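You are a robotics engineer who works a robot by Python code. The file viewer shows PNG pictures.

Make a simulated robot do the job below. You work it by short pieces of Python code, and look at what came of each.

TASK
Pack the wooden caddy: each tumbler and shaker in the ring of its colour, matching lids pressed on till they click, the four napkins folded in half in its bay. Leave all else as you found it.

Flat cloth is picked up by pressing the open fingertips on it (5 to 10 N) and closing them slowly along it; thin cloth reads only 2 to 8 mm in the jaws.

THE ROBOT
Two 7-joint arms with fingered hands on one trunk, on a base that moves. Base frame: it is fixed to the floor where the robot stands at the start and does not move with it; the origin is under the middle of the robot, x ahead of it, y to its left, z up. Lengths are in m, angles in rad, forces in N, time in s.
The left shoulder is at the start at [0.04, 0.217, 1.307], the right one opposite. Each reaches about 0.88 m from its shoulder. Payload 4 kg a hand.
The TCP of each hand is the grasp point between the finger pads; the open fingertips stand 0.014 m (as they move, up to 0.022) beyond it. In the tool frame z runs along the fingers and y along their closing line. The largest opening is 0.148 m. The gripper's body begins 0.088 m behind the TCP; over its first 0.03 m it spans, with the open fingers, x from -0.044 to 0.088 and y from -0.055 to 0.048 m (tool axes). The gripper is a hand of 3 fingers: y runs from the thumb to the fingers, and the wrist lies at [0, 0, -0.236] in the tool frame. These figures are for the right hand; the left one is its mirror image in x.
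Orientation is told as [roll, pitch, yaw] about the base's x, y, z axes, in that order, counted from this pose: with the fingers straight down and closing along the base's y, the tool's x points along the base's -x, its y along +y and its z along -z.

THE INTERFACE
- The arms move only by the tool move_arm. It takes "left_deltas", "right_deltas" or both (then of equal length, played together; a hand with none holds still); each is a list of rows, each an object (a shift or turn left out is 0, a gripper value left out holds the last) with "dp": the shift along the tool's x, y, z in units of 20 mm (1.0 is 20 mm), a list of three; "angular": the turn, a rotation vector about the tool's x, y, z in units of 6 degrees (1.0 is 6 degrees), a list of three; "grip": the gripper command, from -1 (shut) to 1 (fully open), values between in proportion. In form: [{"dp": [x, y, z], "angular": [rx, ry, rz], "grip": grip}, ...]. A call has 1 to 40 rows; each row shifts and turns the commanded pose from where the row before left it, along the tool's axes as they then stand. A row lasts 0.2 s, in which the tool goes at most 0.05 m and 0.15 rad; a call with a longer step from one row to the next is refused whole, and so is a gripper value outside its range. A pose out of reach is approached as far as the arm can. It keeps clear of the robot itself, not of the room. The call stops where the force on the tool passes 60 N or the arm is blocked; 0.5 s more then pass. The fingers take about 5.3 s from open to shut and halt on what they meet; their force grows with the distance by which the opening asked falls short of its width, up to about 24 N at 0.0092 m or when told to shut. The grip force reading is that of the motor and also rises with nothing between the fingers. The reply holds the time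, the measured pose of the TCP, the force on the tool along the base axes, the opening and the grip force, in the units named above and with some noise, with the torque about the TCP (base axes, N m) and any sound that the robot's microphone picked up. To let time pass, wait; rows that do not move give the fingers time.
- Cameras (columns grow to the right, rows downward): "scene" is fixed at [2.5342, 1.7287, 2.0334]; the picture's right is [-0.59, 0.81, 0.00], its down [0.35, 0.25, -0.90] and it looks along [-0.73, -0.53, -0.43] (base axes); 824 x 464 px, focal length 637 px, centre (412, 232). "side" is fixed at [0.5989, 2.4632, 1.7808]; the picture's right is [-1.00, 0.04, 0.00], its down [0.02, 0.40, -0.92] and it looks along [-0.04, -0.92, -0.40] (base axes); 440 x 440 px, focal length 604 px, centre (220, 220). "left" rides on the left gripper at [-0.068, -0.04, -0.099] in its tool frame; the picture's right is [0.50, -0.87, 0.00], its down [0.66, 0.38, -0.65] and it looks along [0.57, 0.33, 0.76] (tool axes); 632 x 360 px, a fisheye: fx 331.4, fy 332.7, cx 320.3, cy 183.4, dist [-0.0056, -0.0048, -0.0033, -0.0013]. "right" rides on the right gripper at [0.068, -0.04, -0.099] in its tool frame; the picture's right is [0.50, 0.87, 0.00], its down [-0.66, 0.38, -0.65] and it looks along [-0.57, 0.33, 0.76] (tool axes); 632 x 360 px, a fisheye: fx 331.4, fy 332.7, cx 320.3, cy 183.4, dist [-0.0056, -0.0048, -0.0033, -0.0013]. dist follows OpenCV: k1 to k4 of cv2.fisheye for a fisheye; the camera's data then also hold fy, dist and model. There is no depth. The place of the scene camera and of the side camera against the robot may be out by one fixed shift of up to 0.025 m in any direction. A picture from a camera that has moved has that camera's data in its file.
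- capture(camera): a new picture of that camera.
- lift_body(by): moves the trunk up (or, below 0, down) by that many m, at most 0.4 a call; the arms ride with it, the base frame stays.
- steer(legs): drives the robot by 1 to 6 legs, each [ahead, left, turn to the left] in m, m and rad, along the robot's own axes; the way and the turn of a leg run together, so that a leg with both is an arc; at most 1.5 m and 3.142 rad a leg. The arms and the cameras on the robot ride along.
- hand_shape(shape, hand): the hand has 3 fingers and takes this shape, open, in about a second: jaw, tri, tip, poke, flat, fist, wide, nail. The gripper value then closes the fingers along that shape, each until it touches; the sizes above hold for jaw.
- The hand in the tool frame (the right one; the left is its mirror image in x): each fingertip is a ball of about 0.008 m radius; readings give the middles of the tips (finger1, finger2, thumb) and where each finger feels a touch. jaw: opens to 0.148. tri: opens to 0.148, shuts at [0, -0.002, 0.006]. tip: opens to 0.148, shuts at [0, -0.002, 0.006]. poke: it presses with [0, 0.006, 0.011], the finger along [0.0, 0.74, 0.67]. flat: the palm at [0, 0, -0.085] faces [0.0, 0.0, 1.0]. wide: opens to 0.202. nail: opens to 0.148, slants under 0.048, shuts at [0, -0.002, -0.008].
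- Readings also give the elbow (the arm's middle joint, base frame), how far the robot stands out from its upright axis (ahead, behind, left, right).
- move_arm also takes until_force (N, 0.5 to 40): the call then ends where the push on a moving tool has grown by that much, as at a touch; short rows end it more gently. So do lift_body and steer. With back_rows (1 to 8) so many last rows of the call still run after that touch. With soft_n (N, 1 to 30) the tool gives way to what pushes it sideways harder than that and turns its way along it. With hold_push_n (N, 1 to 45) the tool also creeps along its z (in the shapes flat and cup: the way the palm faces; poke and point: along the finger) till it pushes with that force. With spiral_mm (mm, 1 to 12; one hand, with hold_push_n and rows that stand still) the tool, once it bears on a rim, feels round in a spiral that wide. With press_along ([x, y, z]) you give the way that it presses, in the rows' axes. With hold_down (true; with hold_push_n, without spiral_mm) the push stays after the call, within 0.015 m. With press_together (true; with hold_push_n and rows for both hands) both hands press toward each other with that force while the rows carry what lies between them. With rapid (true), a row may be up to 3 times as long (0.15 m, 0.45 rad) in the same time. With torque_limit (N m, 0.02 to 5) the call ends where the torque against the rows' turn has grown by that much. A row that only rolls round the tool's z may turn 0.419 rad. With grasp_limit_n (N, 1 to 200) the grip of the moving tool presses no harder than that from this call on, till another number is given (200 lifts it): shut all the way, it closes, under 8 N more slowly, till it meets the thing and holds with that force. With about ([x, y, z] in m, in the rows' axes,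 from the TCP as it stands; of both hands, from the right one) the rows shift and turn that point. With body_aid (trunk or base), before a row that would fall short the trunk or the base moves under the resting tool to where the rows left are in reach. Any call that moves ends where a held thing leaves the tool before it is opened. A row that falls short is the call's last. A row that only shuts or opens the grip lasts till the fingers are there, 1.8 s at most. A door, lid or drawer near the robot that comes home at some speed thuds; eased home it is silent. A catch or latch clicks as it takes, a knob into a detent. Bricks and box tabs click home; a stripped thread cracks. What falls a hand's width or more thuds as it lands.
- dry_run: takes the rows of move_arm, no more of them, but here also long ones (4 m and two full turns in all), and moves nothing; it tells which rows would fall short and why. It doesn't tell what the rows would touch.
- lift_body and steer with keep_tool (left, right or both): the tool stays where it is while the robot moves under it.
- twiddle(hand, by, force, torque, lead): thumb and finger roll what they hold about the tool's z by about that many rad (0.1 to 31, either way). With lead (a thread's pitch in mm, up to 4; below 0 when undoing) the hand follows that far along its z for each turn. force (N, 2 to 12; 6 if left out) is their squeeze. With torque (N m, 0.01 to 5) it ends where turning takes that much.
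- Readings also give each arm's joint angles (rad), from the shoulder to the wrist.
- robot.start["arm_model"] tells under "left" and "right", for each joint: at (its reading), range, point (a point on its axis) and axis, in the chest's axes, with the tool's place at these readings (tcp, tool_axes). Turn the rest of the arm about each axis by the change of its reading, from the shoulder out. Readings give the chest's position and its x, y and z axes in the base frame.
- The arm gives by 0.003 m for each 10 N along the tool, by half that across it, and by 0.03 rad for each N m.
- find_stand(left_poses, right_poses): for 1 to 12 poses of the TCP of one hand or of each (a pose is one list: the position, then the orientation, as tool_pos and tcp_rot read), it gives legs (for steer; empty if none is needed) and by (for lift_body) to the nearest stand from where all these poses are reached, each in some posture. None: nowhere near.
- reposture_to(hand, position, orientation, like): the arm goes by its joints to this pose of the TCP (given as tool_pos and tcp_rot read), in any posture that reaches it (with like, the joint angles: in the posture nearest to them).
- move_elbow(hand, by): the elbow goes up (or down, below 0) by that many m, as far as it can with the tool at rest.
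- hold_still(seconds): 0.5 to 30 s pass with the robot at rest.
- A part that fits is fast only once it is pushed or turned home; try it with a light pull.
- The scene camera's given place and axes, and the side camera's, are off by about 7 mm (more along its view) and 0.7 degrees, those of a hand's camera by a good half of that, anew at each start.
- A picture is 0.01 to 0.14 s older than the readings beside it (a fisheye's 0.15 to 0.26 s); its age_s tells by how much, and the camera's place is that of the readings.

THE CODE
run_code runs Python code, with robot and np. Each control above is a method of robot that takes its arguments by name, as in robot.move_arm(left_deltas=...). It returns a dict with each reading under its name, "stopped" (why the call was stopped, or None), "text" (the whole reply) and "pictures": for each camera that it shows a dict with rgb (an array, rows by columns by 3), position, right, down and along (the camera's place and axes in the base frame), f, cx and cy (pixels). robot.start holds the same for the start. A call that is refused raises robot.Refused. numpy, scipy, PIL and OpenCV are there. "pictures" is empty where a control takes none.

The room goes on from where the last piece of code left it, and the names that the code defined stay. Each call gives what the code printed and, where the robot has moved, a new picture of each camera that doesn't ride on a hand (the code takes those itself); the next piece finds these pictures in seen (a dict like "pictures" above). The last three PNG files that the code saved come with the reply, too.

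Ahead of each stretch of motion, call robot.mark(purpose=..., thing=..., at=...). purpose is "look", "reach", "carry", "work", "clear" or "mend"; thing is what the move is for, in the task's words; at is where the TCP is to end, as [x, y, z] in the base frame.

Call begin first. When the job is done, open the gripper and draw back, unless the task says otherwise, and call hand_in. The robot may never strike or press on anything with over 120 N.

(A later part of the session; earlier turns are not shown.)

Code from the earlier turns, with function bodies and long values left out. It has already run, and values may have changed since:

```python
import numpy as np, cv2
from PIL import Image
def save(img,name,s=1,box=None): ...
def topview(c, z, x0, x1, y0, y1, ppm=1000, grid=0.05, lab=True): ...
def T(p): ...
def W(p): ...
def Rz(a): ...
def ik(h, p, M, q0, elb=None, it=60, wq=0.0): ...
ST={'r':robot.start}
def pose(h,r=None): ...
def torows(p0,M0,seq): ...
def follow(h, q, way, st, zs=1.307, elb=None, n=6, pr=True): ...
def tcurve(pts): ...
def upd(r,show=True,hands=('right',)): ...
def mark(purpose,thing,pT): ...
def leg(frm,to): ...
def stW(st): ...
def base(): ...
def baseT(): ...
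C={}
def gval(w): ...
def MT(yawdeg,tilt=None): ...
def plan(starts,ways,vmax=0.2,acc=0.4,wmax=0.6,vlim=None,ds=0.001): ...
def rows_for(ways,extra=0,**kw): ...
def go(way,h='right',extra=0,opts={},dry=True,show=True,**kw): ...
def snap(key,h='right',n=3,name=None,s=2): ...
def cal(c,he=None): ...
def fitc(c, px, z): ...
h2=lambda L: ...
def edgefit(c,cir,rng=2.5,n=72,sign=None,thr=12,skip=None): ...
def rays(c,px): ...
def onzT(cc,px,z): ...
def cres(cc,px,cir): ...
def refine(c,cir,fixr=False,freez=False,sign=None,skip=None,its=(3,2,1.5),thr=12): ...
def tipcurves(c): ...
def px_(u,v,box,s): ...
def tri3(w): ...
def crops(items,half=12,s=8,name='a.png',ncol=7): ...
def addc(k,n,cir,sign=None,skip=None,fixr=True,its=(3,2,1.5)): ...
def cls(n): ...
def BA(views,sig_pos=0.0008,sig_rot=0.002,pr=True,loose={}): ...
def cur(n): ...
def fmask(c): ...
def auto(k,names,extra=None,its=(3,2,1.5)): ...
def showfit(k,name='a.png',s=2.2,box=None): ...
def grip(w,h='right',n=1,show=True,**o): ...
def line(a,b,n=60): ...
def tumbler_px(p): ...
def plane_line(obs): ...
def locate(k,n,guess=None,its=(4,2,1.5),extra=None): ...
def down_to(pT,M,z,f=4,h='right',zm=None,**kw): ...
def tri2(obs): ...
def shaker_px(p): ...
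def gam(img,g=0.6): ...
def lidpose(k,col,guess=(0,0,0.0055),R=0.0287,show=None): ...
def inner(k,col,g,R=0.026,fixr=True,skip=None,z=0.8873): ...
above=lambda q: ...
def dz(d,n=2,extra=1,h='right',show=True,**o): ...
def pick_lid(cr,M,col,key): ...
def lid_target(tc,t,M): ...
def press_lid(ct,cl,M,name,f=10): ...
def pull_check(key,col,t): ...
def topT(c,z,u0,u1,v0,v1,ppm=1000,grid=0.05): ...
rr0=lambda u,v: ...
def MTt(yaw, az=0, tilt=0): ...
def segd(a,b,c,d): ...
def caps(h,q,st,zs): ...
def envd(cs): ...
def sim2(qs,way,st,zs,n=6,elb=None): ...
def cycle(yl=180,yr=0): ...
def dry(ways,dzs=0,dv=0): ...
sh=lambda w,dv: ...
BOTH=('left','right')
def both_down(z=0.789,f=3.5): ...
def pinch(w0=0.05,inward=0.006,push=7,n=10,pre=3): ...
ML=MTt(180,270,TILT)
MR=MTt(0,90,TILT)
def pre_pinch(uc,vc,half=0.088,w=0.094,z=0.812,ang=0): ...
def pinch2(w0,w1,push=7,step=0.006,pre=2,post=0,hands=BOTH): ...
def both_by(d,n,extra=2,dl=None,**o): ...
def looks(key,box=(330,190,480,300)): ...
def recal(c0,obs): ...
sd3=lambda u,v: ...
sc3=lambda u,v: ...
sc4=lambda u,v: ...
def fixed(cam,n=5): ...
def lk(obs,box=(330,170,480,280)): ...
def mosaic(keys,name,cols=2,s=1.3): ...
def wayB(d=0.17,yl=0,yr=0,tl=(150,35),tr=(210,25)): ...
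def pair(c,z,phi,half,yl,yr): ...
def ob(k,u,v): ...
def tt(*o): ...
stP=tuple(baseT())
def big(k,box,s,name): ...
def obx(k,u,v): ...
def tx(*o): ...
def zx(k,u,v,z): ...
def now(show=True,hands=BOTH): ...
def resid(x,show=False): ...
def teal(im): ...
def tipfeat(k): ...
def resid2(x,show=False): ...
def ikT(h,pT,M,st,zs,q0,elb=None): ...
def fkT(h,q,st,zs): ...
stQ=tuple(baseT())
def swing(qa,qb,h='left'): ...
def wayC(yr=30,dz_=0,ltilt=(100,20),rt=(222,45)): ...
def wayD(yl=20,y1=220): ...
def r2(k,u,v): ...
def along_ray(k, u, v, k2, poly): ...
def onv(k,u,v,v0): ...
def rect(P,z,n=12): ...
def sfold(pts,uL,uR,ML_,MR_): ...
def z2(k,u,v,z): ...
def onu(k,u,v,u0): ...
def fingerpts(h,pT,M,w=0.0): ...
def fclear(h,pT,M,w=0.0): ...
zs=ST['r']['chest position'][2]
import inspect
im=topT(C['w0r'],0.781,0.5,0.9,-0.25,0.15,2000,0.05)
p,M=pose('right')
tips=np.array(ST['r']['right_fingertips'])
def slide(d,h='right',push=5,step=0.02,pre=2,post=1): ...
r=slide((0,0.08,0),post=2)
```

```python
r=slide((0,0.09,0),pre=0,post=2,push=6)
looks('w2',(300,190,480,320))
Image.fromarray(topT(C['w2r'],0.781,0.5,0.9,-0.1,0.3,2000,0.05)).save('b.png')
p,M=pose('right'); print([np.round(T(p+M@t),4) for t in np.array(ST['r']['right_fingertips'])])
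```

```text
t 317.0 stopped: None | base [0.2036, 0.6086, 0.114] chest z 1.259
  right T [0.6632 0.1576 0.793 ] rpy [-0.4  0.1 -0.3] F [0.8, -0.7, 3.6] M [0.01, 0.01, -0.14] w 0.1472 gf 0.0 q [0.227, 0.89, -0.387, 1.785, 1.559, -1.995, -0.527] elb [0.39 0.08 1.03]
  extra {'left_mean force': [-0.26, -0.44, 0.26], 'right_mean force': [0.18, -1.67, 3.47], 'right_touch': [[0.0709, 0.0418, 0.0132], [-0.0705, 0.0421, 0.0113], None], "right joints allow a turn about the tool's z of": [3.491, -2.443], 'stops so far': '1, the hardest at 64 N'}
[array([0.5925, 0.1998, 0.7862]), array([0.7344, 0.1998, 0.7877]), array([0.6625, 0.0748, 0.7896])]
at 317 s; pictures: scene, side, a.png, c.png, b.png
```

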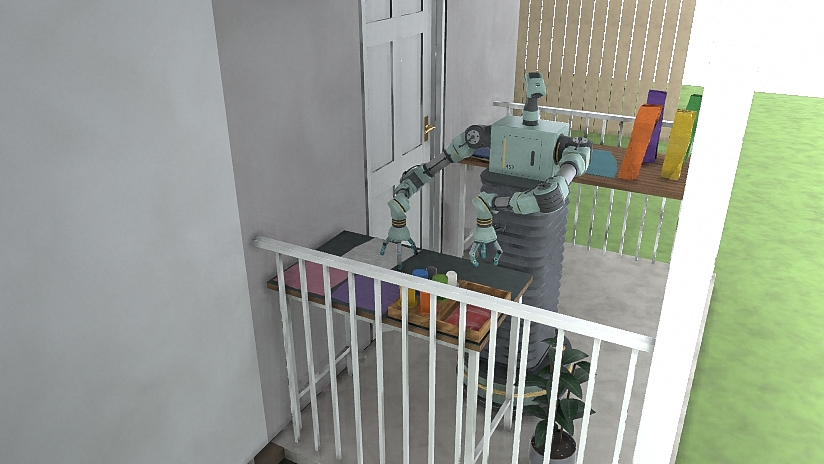

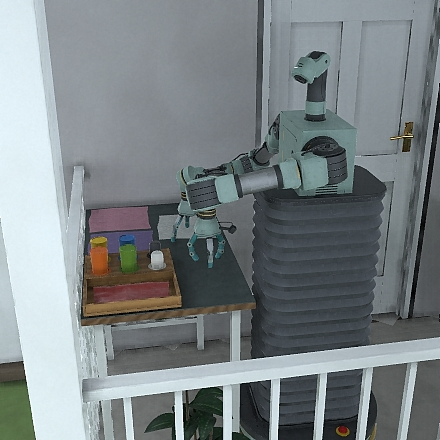

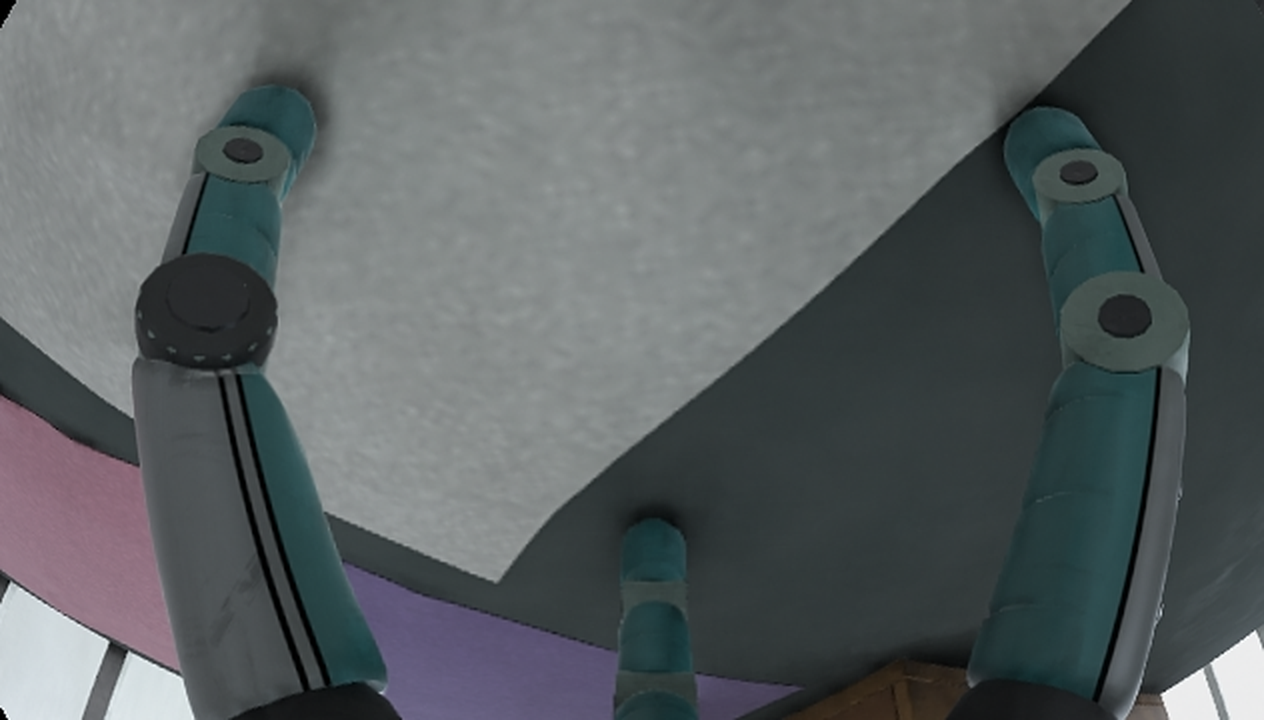

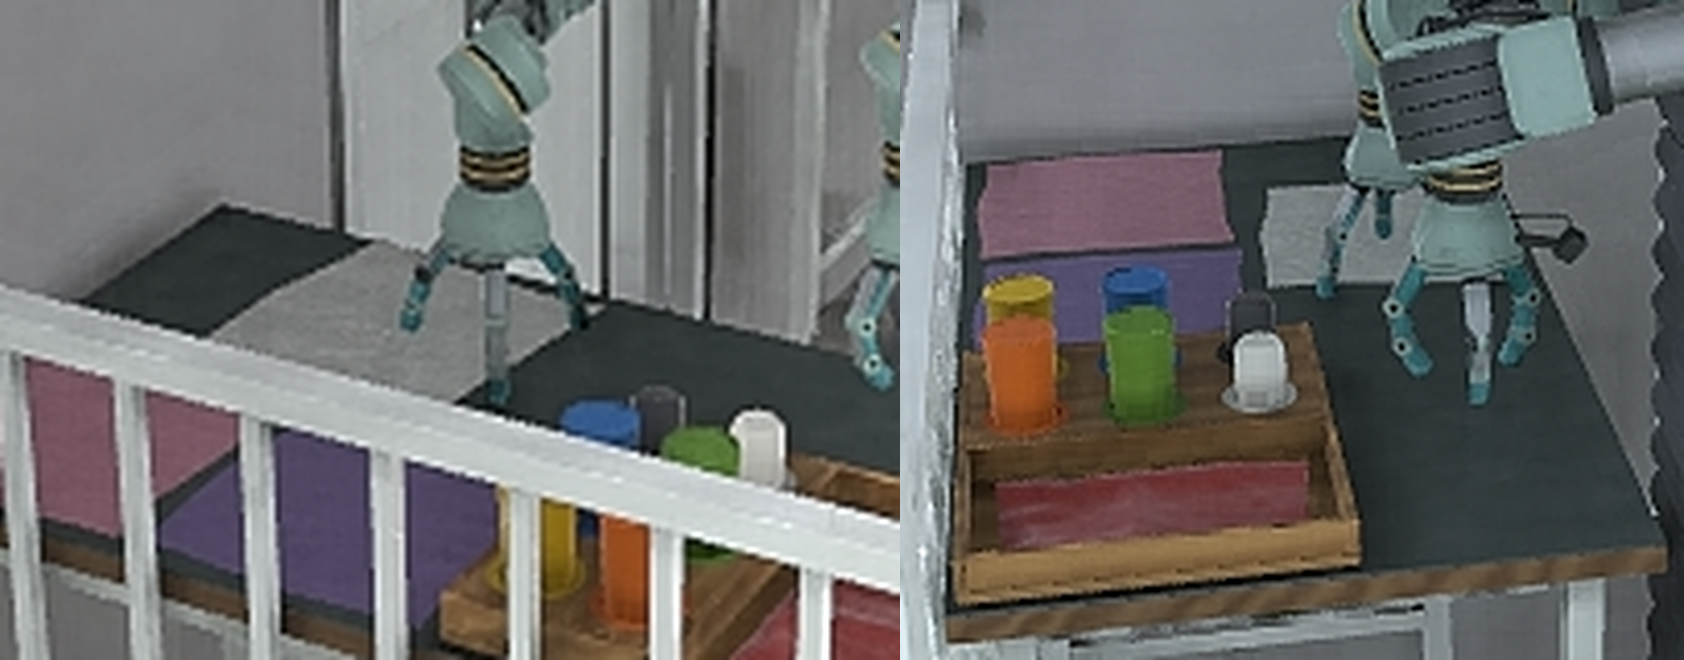

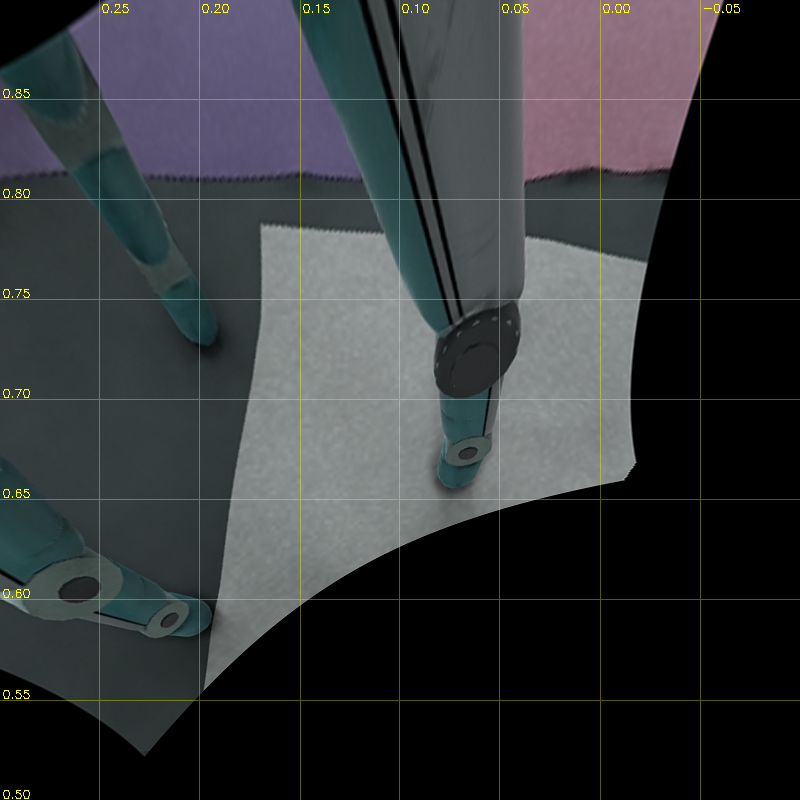

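```python
a=topT(C['w2s'],0.781,0.45,0.9,-0.25,0.35,1500,0.05); b=topT(C['w2d'],0.781,0.45,0.9,-0.25,0.35,1500,0.05)
Image.fromarray(np.hstack([gam(a,0.8),gam(b,0.8)])).save('a.png')
print(stP,stQ,baseT(),zs)
```

```text
(np.float64(0.2838503714022846), np.float64(0.3621169240104432), np.float64(-0.031116998663534998)) (np.float64(0.2883366725593708), np.float64(0.573437540851129), np.float64(-0.029116998663534996)) [ 0.2883  0.5733 -0.0291] 1.2594
at 317 s; pictures: a.png
```

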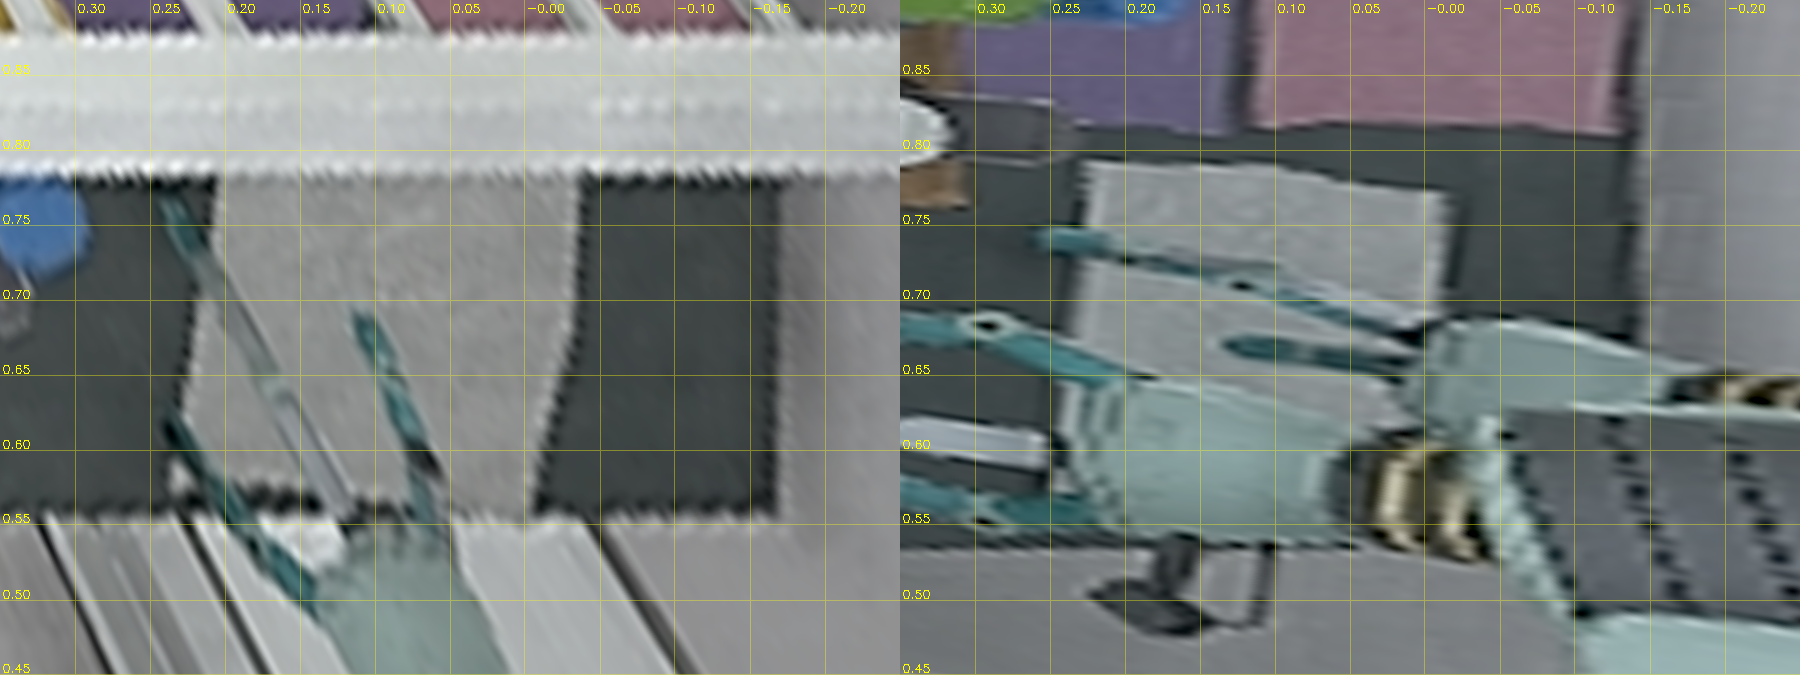

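```python
qs={h:np.array(ST['r'][h+'_joint angles']) for h in BOTH}
pp=pre_pinch(0.65,0.06,half=0.109,w=0.07,z=0.83,ang=-6)
print({h:np.round(pp[h][0],3) for h in pp})
ppQ={h:(pp[h][0]+[0,0.211,0],pp[h][1]) for h in pp}
q1=sim2(qs,[('preQ',ppQ)],stQ,zs)
q2=sim2(q1,[('P',{h:(pp[h][0],pp[h][1]) for h in pp}),('down',{h:(pp[h][0]-[0,0,0.035],pp[h][1]) for h in pp})],stP,zs)
print('from Q directly')
q3=sim2(qs,[('Q',{h:(pp[h][0],pp[h][1]) for h in pp}),('down',{h:(pp[h][0]-[0,0,0.035],pp[h][1]) for h in pp})],stQ,zs)
print(dry({h:[(pp[h][0],pp[h][1]),(pp[h][0]-[0,0,0.035],pp[h][1])] for h in pp}))
```

```text
{'left': array([0.664, 0.19 , 0.83 ]), 'right': array([ 0.636, -0.07 ,  0.83 ])}
preQ arms 0.096 wr-wr
    left  [ 1.28 -0.27 -1.88  1.28  1.83 -1.6   0.46] err 0.000 mg 0.13(j2) elb [0.66 0.65 1.15] 0.084 fing-cup
    right [ 0.2   1.01 -0.39  1.93  1.64 -2.05 -0.3 ] err 0.000 mg 0.58(j4) elb [0.38 0.05 1.06] 0.07 hand-table
P arms 0.096 wr-wr
    left  [ 1.28 -0.27 -1.87  1.27  1.83 -1.6   0.44] err 0.000 mg 0.13(j2) elb [0.65 0.44 1.15] 0.1 hand-table
    right [ 0.22  1.   -0.4   1.92  1.65 -2.06 -0.3 ] err 0.000 mg 0.60(j4) elb [ 0.38 -0.16  1.06] 0.013 up-wall
down arms 0.096 wr-wr
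    left  [ 1.2  -0.28 -1.9   1.19  1.76 -1.56  0.38] err 0.000 mg 0.12(j2) elb [0.64 0.44 1.13] 0.065 hand-table
    right [ 0.18  0.93 -0.38  1.84  1.53 -2.   -0.39] err 0.000 mg 0.67(j4) elb [ 0.37 -0.15  1.04] 0.017 up-wall
from Q directly
Q arms 0.165 wr-wr
    left  [ 1.02 -0.39 -1.39  0.32  1.4  -1.8   0.15] err 0.417 mg 0.01(j2) elb [0.61 0.61 1.09] -0.048 hand-cup
    right [ 0.19  1.08 -0.13  1.29  1.6  -1.83 -1.11] err 0.000 mg 1.03(j6) elb [0.37 0.03 1.09] 0.07 hand-table
down arms 0.266 up-up
    left  [ 2.96 -0.01  0.01  0.04  2.24 -2.33 -2.99] err 1.396 mg 0.01(j1) elb [0.37 0.78 1.62] -0.052 fing-cup
    right [ 0.2   1.02 -0.14  1.2   1.51 -1.76 -1.19] err 0.000 mg 1.11(j6) elb [0.38 0.04 1.07] 0.065 hand-table
left hand would fall short: row 1, 2 (row 1: joint 2 at its end (1 is at the shoulder); short by 0.162 m and 0.035 rad; no clear posture reaches the last pose from here; it does with the base 0.0 m ahead and -0.2 to the left; with body_aid the robot looks for a place from which the rows are in reach)
left fingertips at the last pose, as now bent (base frame): [[0.594, 0.26, 0.788], [0.668, 0.263, 0.788], [0.628, 0.324, 0.792]]
right fingertips at the last pose, as now bent (base frame): [[0.566, 0.06, 0.784], [0.708, 0.066, 0.785], [0.642, -0.061, 0.792]]
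at 317 s; pictures: scene, side
```

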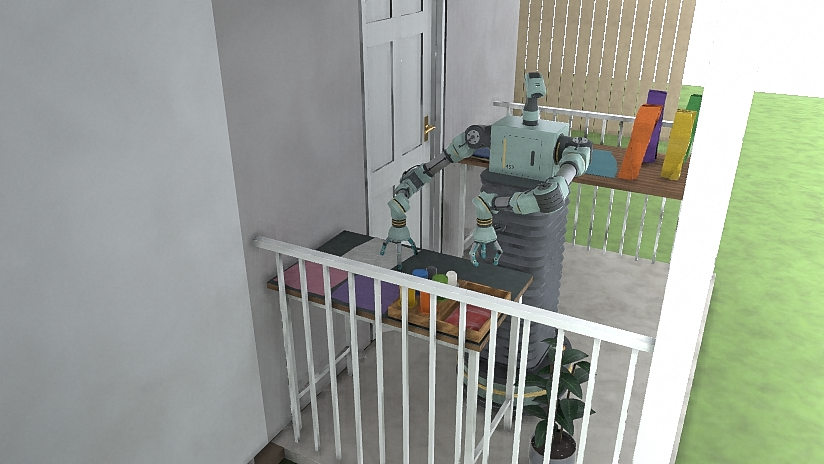

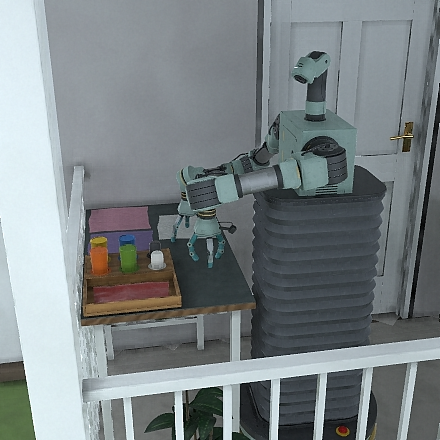

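```python
import io,contextlib
def trial(st,pp,qs):
    buf=io.StringIO()
    dv=np.array([stQ[0]-st[0],stQ[1]-st[1],0])
    with contextlib.redirect_stdout(buf):
        # arm poses in the Q frame that become pp after the drive
        pq={}
        for h in pp:
            r_=Rz(-st[2])@(pp[h][0]-[st[0],st[1],0]); pq[h]=(Rz(stQ[2])@r_+[stQ[0],stQ[1],0],Rz(stQ[2]-st[2])@pp[h][1])
        q1=sim2(qs,[('preQ',pq)],stQ,zs)
    q2=sim2(q1,[('down',{h:(pp[h][0]-[0,0,0.035],pp[h][1]) for h in pp})],st,zs,n=2)
    return pq,q2
for st in [(0.284,0.39,-0.03),(0.284,0.41,-0.03),(0.284,0.41,-0.15),(0.284,0.44,-0.2),(0.284,0.47,-0.3),(0.25,0.42,-0.03),(0.25,0.46,-0.25)]:
    print(st); trial(st,pp,qs)
```

```text
(0.284, 0.39, -0.03)
down arms 0.096 wr-wr
    left  [ 1.18 -0.37 -1.89  1.04  1.78 -1.56  0.33] err 0.000 mg 0.03(j2) elb [0.63 0.44 1.12] 0.065 hand-table
    right [ 0.15  0.96 -0.33  1.79  1.53 -1.95 -0.49] err 0.000 mg 0.73(j4) elb [ 0.37 -0.12  1.05] 0.044 up-wall
(0.284, 0.41, -0.03)
down arms 0.108 wr-wr
    left  [ 1.11 -0.39 -1.79  0.93  1.72 -1.64  0.29] err 0.026 mg 0.01(j2) elb [0.61 0.45 1.11] 0.059 hand-table
    right [ 0.14  0.97 -0.3   1.74  1.53 -1.92 -0.57] err 0.000 mg 0.77(j4) elb [ 0.36 -0.11  1.05] 0.06 up-wall
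(0.284, 0.41, -0.15)
down arms 0.096 wr-wr
    left  [ 1.2  -0.3  -1.88  1.07  1.79 -1.55  0.4 ] err 0.000 mg 0.10(j2) elb [0.64 0.44 1.13] 0.065 hand-table
    right [ 0.34  0.83 -0.42  1.66  1.52 -2.05 -0.59] err 0.000 mg 0.81(j6) elb [ 0.36 -0.09  1.03] 0.065 hand-table
(0.284, 0.44, -0.2)
down arms 0.096 wr-wr
    left  [ 1.19 -0.34 -1.87  0.96  1.81 -1.54  0.36] err 0.000 mg 0.06(j2) elb [0.64 0.44 1.13] 0.065 hand-table
    right [ 0.42  0.79 -0.43  1.54  1.49 -2.05 -0.71] err 0.000 mg 0.82(j6) elb [ 0.36 -0.05  1.03] 0.065 hand-table
(0.284, 0.47, -0.3)
down arms 0.096 wr-wr
    left  [ 1.2  -0.32 -1.85  0.9   1.83 -1.54  0.37] err 0.000 mg 0.08(j2) elb [0.64 0.44 1.13] 0.065 hand-table
    right [ 0.56  0.68 -0.48  1.36  1.43 -2.05 -0.86] err 0.000 mg 0.82(j6) elb [ 0.36 -0.01  1.03] 0.065 hand-table
(0.25, 0.42, -0.03)
down arms 0.144 wr-wr
    left  [ 1.07 -0.39 -1.68  0.69  1.66 -1.66  0.11] err 0.084 mg 0.01(j2) elb [0.57 0.46 1.1 ] 0.046 hand-table
    right [ 0.26  0.92 -0.33  1.6   1.52 -1.96 -0.63] err 0.000 mg 0.90(j6) elb [ 0.36 -0.09  1.04] 0.065 hand-table
(0.25, 0.46, -0.25)
down arms 0.096 wr-wr
    left  [ 1.18 -0.38 -1.83  0.72  1.84 -1.54  0.2 ] err 0.000 mg 0.03(j2) elb [0.59 0.43 1.13] 0.065 hand-table
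    right [ 0.59  0.67 -0.48  1.3   1.41 -2.03 -0.86] err 0.000 mg 0.83(j6) elb [ 0.36 -0.02  1.03] 0.065 hand-table
at 317 s; pictures: none, as the robot has not moved
```

```python
stP2=(0.284,0.41,-0.15)
def inQ(pp,st,st0=None):
    st0=st0 or tuple(baseT()); pq={}
    for h in pp:
        r_=Rz(-st[2])@(np.array(pp[h][0])-[st[0],st[1],0]); pq[h]=(Rz(st0[2])@r_+[st0[0],st0[1],0],Rz(st0[2]-st[2])@pp[h][1])+tuple(pp[h][2:])
    return pq
pp=pre_pinch(0.64,0.06,half=0.109,w=0.07,z=0.865,ang=-6)
pq=inQ(pp,stP2); print({h:np.round(pq[h][0],3) for h in pq})
print({k:v for k,v in ST['r'].items() if 'stands out' in k or 'out' in k})
pr=T(pose('right')[0]); pl=T(pose('left')[0])
mark('reach','white napkin',pp['right'][0])
r=go({'right':[((pr[0],pr[1],0.815),None),pq['right']],'left':[(pl+(pq['left'][0]-pl)*0.15,None),pq['left']]},vmax=0.15)
r=upd(robot.steer(legs=[leg(base(),stW(stP2))]),True,BOTH); print(baseT())
looks('w3',(300,190,480,320))
```

```text
{'left': array([0.682, 0.399, 0.865]), 'right': array([0.686, 0.138, 0.865])}
{'stands out': [0.47, 0.28, 0.29, 0.57], "right joints allow a turn about the tool's z of": [3.491, -2.443], "left joints allow a turn about the tool's z of": [3.84, -2.269]}
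rows 7
t 319.2 stopped: None | base [0.2036, 0.6086, 0.114] chest z 1.2592
  right T [0.6851 0.138  0.8626] rpy [-3.5  0.1  1.3] F [0.1, 0.5, -0.2] M [-0.12, 0.01, -0.02] w 0.0672 gf 0.1 q [0.403, 0.981, -0.456, 1.831, 1.754, -2.169, -0.401] elb [0.42 0.06 1.07]
  left T [0.6813 0.3988 0.8649] rpy [  -3.5    0.1 -179.1] F [-0.4, 0.3, 0.2] M [-0.08, -0.08, 0.01] w 0.0688 gf 0.1 q [1.365, -0.278, -1.861, 1.276, 1.927, -1.618, 0.557] elb [0.66 0.65 1.18]
  extra {"left joints allow a turn about the tool's z of": [3.665, -2.618], "right joints allow a turn about the tool's z of": [3.316, -2.618], 'stops so far': '1, the hardest at 64 N'}
t 321.4 stopped: None | base [0.2234, 0.452, -0.013] chest z 1.2592
  left T [0.6528 0.1925 0.8649] rpy [  -3.5    0.1 -186.1] F [-0.4, -0.3, 0.2] M [0.02, -0.09, 0.01] w 0.0688 gf 0.1 q [1.367, -0.276, -1.861, 1.278, 1.927, -1.616, 0.557] elb [0.67 0.45 1.18]
  right T [ 0.6248 -0.0666  0.8629] rpy [-3.5  0.1 -5.7] F [0.3, 0.6, -0.2] M [-0.13, 0.05, -0.03] w 0.0696 gf 0.1 q [0.405, 0.981, -0.457, 1.833, 1.754, -2.169, -0.398] elb [ 0.35 -0.11  1.07]
  extra {'stops so far': '1, the hardest at 64 N'}
[ 0.2856  0.4155 -0.1561]
at 321 s; pictures: scene, side, a.png, b.png, c.png
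```

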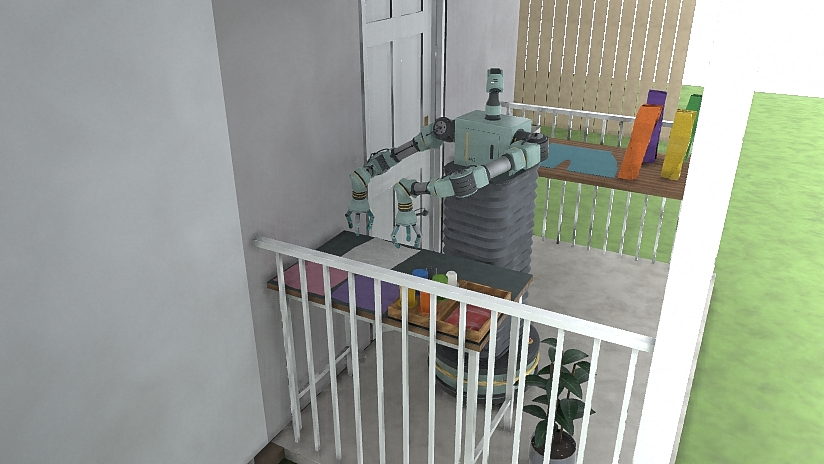

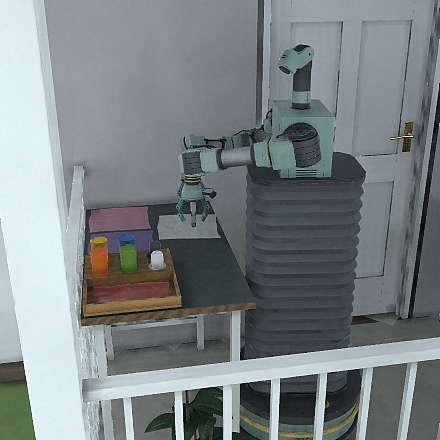

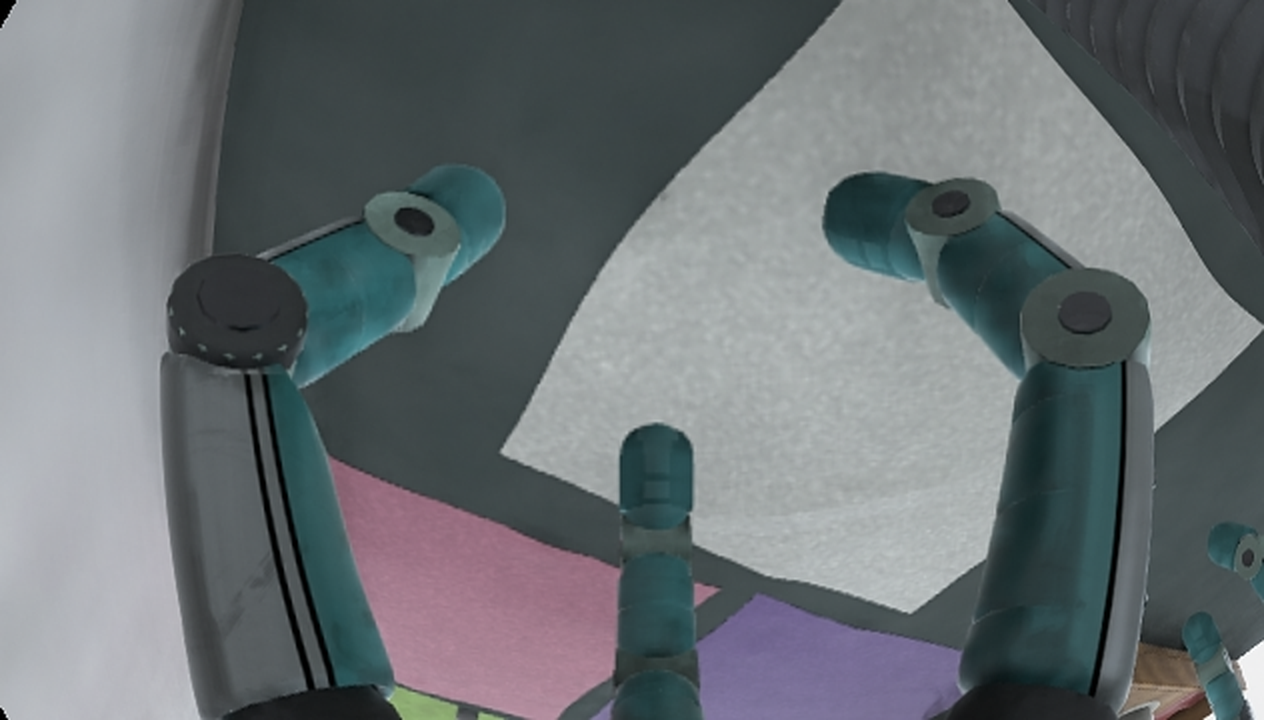

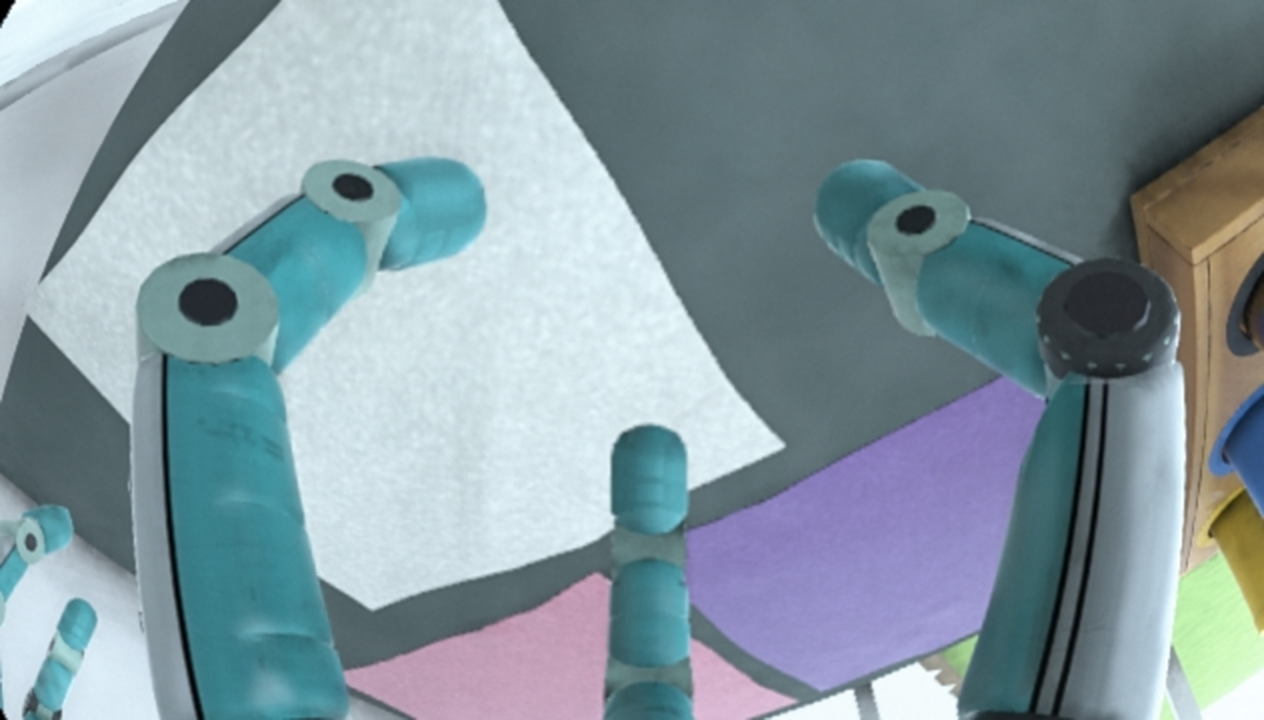

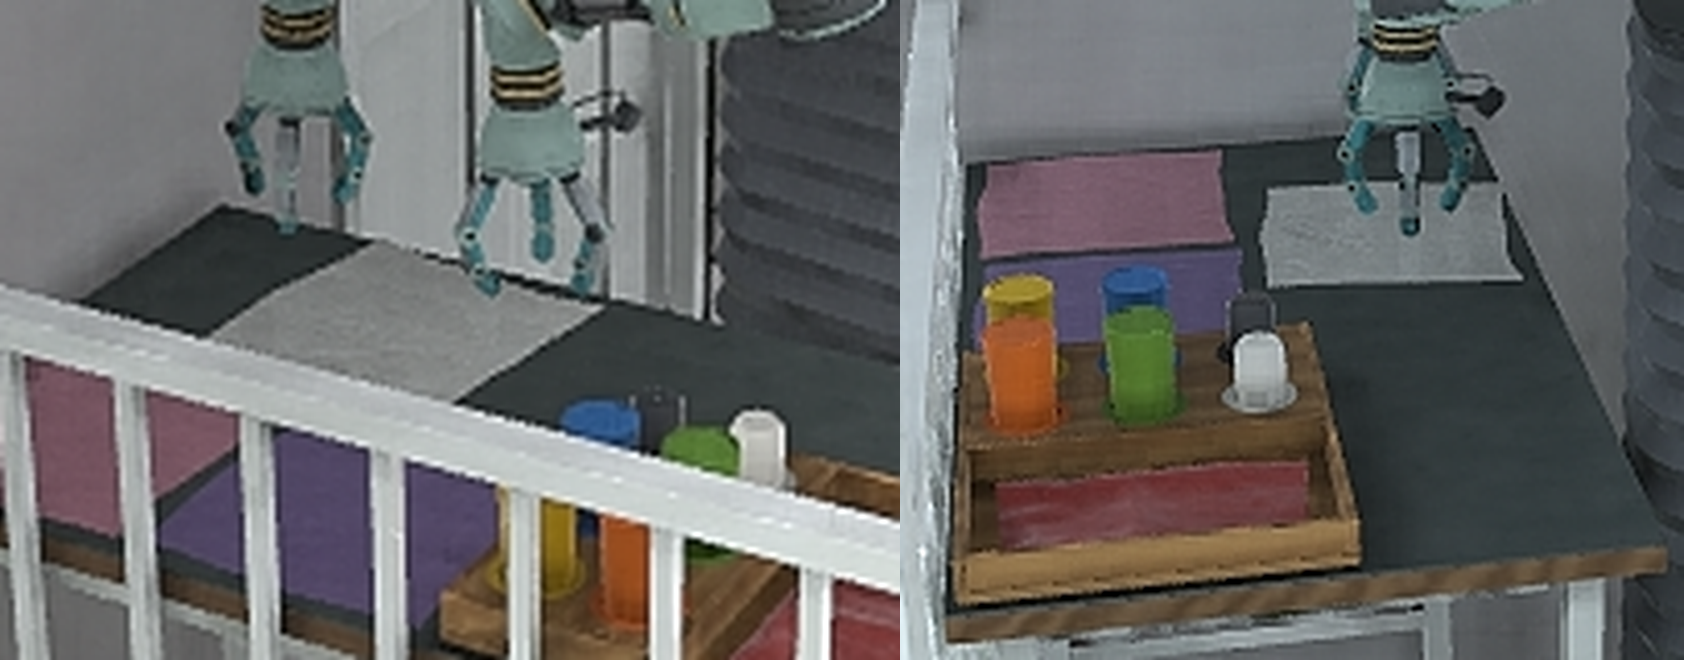

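```python
print('FR',tx_ if False else '', z2('w3r',500,453,0.781), z2('w3l',373,610,0.781))
print('FL',z2('w3r',912,613,0.781), z2('w3l',785,446,0.781))
print('NL',z2('w3r',1263,325,0.781))
a=topT(C['w3r'],0.781,0.48,0.85,-0.15,0.27,2000,0.05); b=topT(C['w3l'],0.781,0.48,0.85,-0.15,0.27,2000,0.05)
Image.fromarray(np.hstack([b,a])).save('a.png')
save(gam(C['w3d']['rgb'],0.6),'b.png',6,(190,190,320,340))
save(gam(C['w3s']['rgb'],0.6),'c.png',6,(400,200,560,320))
```

```text
FR  [0.766, -0.076, 0.781] [0.767, -0.08, 0.781]
FL [0.788, 0.17, 0.781] [0.791, 0.17, 0.781]
NL [0.544, 0.196, 0.781]
at 321 s; pictures: a.png, b.png, c.png
```

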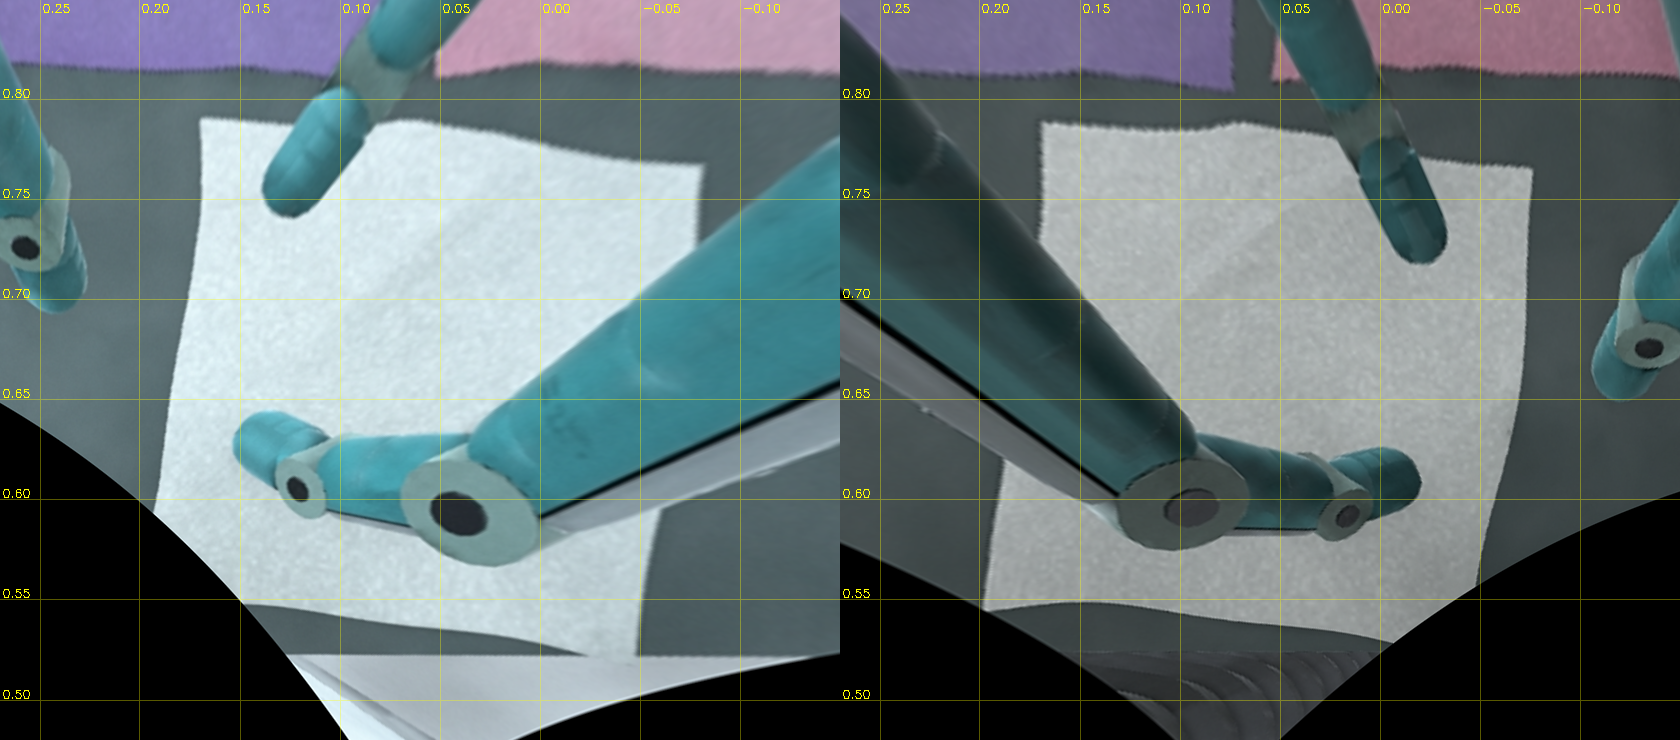

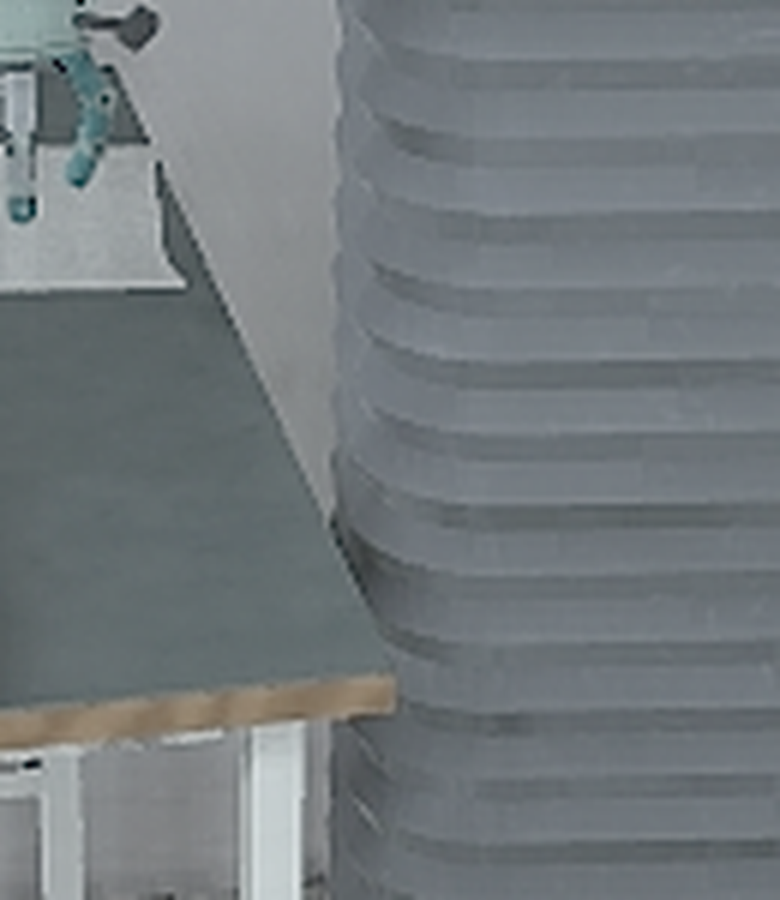

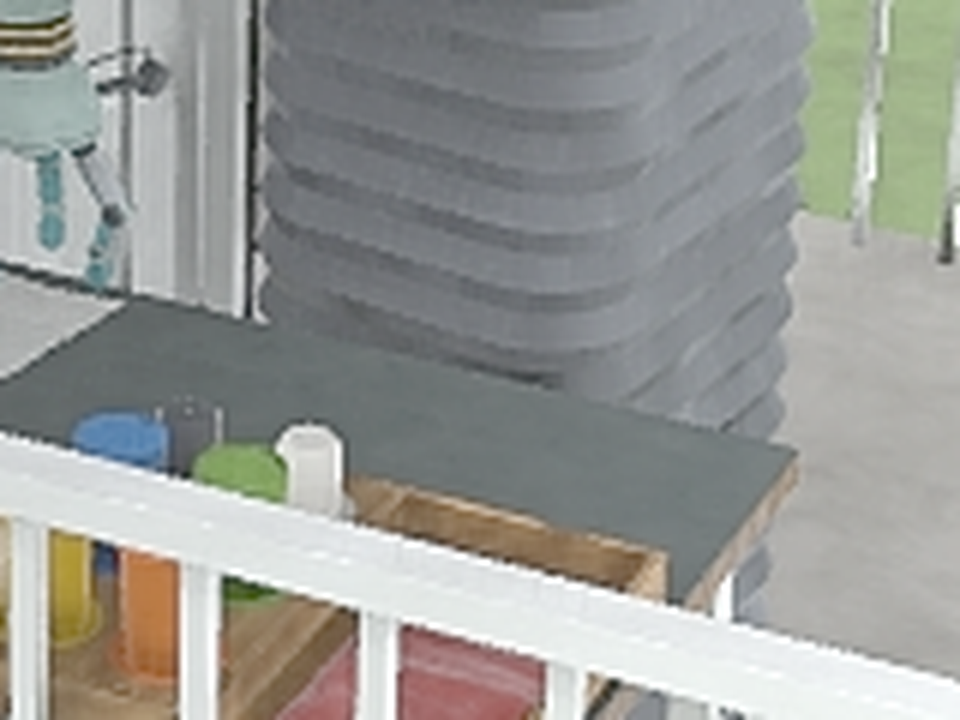

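```python
def pin_pose(h,edge,ang,inset=0.017,w=0.07,z=0.812):
    r0=w/2+0.008; e=Rz(np.radians(ang))@[0,1,0]; s=1 if h=='left' else -1
    return (np.array([edge[0],edge[1],z])+e*s*(r0/2-inset),Rz(np.radians(ang))@(ML if h=='left' else MR))
def both_to(pp,z=0.789,f=3.5):
    return go({h:[(pp[h][0],pp[h][1]),((pp[h][0][0],pp[h][0][1],z),pp[h][1])] for h in pp},vmax=0.03,opts=dict(until_force=f))
pp={'left':pin_pose('left',(0.653,0.1845),-7),'right':pin_pose('right',(0.629,-0.064),-7)}
print({h:np.round(pp[h][0],4) for h in pp})
mark('reach','white napkin',(*pp['right'][0][:2],0.795))
r=go({h:[(pp[h][0]+[0,0,0.0],pp[h][1])] for h in pp},vmax=0.1,extra=1)
def tipsT(h):
    p,M=pose(h); return np.round([T(p+M@t) for t in np.array(ST['r'][h+'_fingertips'])],4)
for h in BOTH: print(h,tipsT(h).tolist(), ST['r'][h+'_mean force'] if h+'_mean force' in ST['r'] else '')
Z={h:(np.array(ST['r'][h+'_ft_force']),np.array(ST['r'][h+'_moment'])) for h in BOTH}
r=both_down(0.789,3.5)
r=upd(robot.move_arm(left_deltas=[{}]*6,right_deltas=[{}]*6,hold_push_n=9),True,BOTH)
for h in BOTH: print(h,tipsT(h).tolist(),'dM',np.round(T(np.array(ST['r'][h+'_moment'])-Z[h][1]),2))
looks('w4',(300,190,480,320))
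```

```text
{'left': array([0.6535, 0.189 , 0.812 ]), 'right': array([ 0.6285, -0.0685,  0.812 ])}
rows 5
t 322.7 stopped: None | base [0.2234, 0.4521, -0.013] chest z 1.2592
  left T [0.6537 0.189  0.8117] rpy [  -3.7    0.  -186.7] F [-0.3, -0.1, 0.3] M [0.0, -0.07, 0.02] w 0.0688 gf 0.1 q [1.244, -0.307, -1.894, 1.14, 1.827, -1.564, 0.456] elb [0.65 0.44 1.14]
  right T [ 0.6278 -0.0682  0.812 ] rpy [-3.6  0.1 -6.8] F [0.3, 0.6, 0.3] M [-0.12, 0.05, -0.01] w 0.0696 gf 0.0 q [0.339, 0.897, -0.438, 1.728, 1.58, -2.058, -0.52] elb [ 0.35 -0.1   1.04]
  extra {"left joints allow a turn about the tool's z of": [3.491, -2.618], "right joints allow a turn about the tool's z of": [3.491, -2.443], 'stops so far': '1, the hardest at 64 N'}
left [[0.615, 0.1731, 0.8047], [0.6876, 0.1649, 0.8034], [0.6587, 0.2319, 0.8078]] [-0.26, -0.44, 0.26]
right [[0.5929, -0.0424, 0.805], [0.6673, -0.0525, 0.8044], [0.6229, -0.1113, 0.809]] [0.18, -1.67, 3.47]
rows 5
t 324.3 stopped: stopped in row 5 (left hand): the force on the tool changed by as much as was asked; the commanded pose now lies on the row's line, as far along as the tool got | base [0.2234, 0.4521, -0.011] chest z 1.2592
  left T [0.6538 0.1882 0.7971] rpy [  -3.6    0.  -186.8] F [-0.4, 0.2, 2.1] M [-0.06, -0.1, 0.01] w 0.0688 gf 0.1 q [1.211, -0.316, -1.899, 1.098, 1.798, -1.545, 0.426] elb [0.64 0.44 1.13]
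  right T [ 0.6284 -0.0685  0.7973] rpy [-3.6  0.1 -6.8] F [0.1, 1.0, -0.5] M [-0.19, -0.01, -0.03] w 0.0696 gf 0.1 q [0.318, 0.866, -0.419, 1.693, 1.531, -2.035, -0.564] elb [ 0.35 -0.09  1.03]
  extra {"left joints allow a turn about the tool's z of": [3.316, -2.618], "right joints allow a turn about the tool's z of": [3.491, -2.443], 'stops so far': '1, the hardest at 64 N', 'stopped in row 5 (left hand)': "the force on the tool changed by as much as was asked; the commanded pose now lies on the row's line, as far along as the tool got"}
t 325.9 stopped: None | base [0.2234, 0.4521, -0.011] chest z 1.2593
  left T [0.6541 0.1883 0.7969] rpy [  -3.3    0.1 -186.7] F [-0.2, 0.8, 9.4] M [-0.21, -0.02, 0.04] w 0.0684 gf 0.0 q [1.208, -0.314, -1.897, 1.096, 1.792, -1.538, 0.421] elb [0.64 0.44 1.13]
  right T [ 0.6288 -0.0685  0.7967] rpy [-3.3  0.1 -6.7] F [-0.9, 1.4, 10.5] M [0.07, 0.05, 0.01] w 0.0696 gf 0.1 q [0.319, 0.864, -0.417, 1.681, 1.531, -2.026, -0.578] elb [ 0.35 -0.09  1.03]
  extra {'left_mean force': [-0.06, 0.14, 7.07], 'left_touch': [[-0.0353, 0.0254, 0.0145], None, None], 'right_mean force': [-0.55, 1.24, 7.84], 'right_touch': [None, [-0.0353, 0.027, 0.0148], None], "left joints allow a turn about the tool's z of": [3.316, -2.618], "right joints allow a turn about the tool's z of": [3.491, -2.443], 'stops so far': '1, the hardest at 64 N'}
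left [[0.6154, 0.1724, 0.7899], [0.688, 0.1642, 0.7888], [0.6591, 0.2312, 0.7927]] dM [-0.2   0.08  0.02]
right [[0.5941, -0.0429, 0.7891], [0.6685, -0.0527, 0.7889], [0.624, -0.1116, 0.7935]] dM [ 0.19 -0.03  0.02]
at 326 s; pictures: scene, side, a.png, b.png, c.png
```

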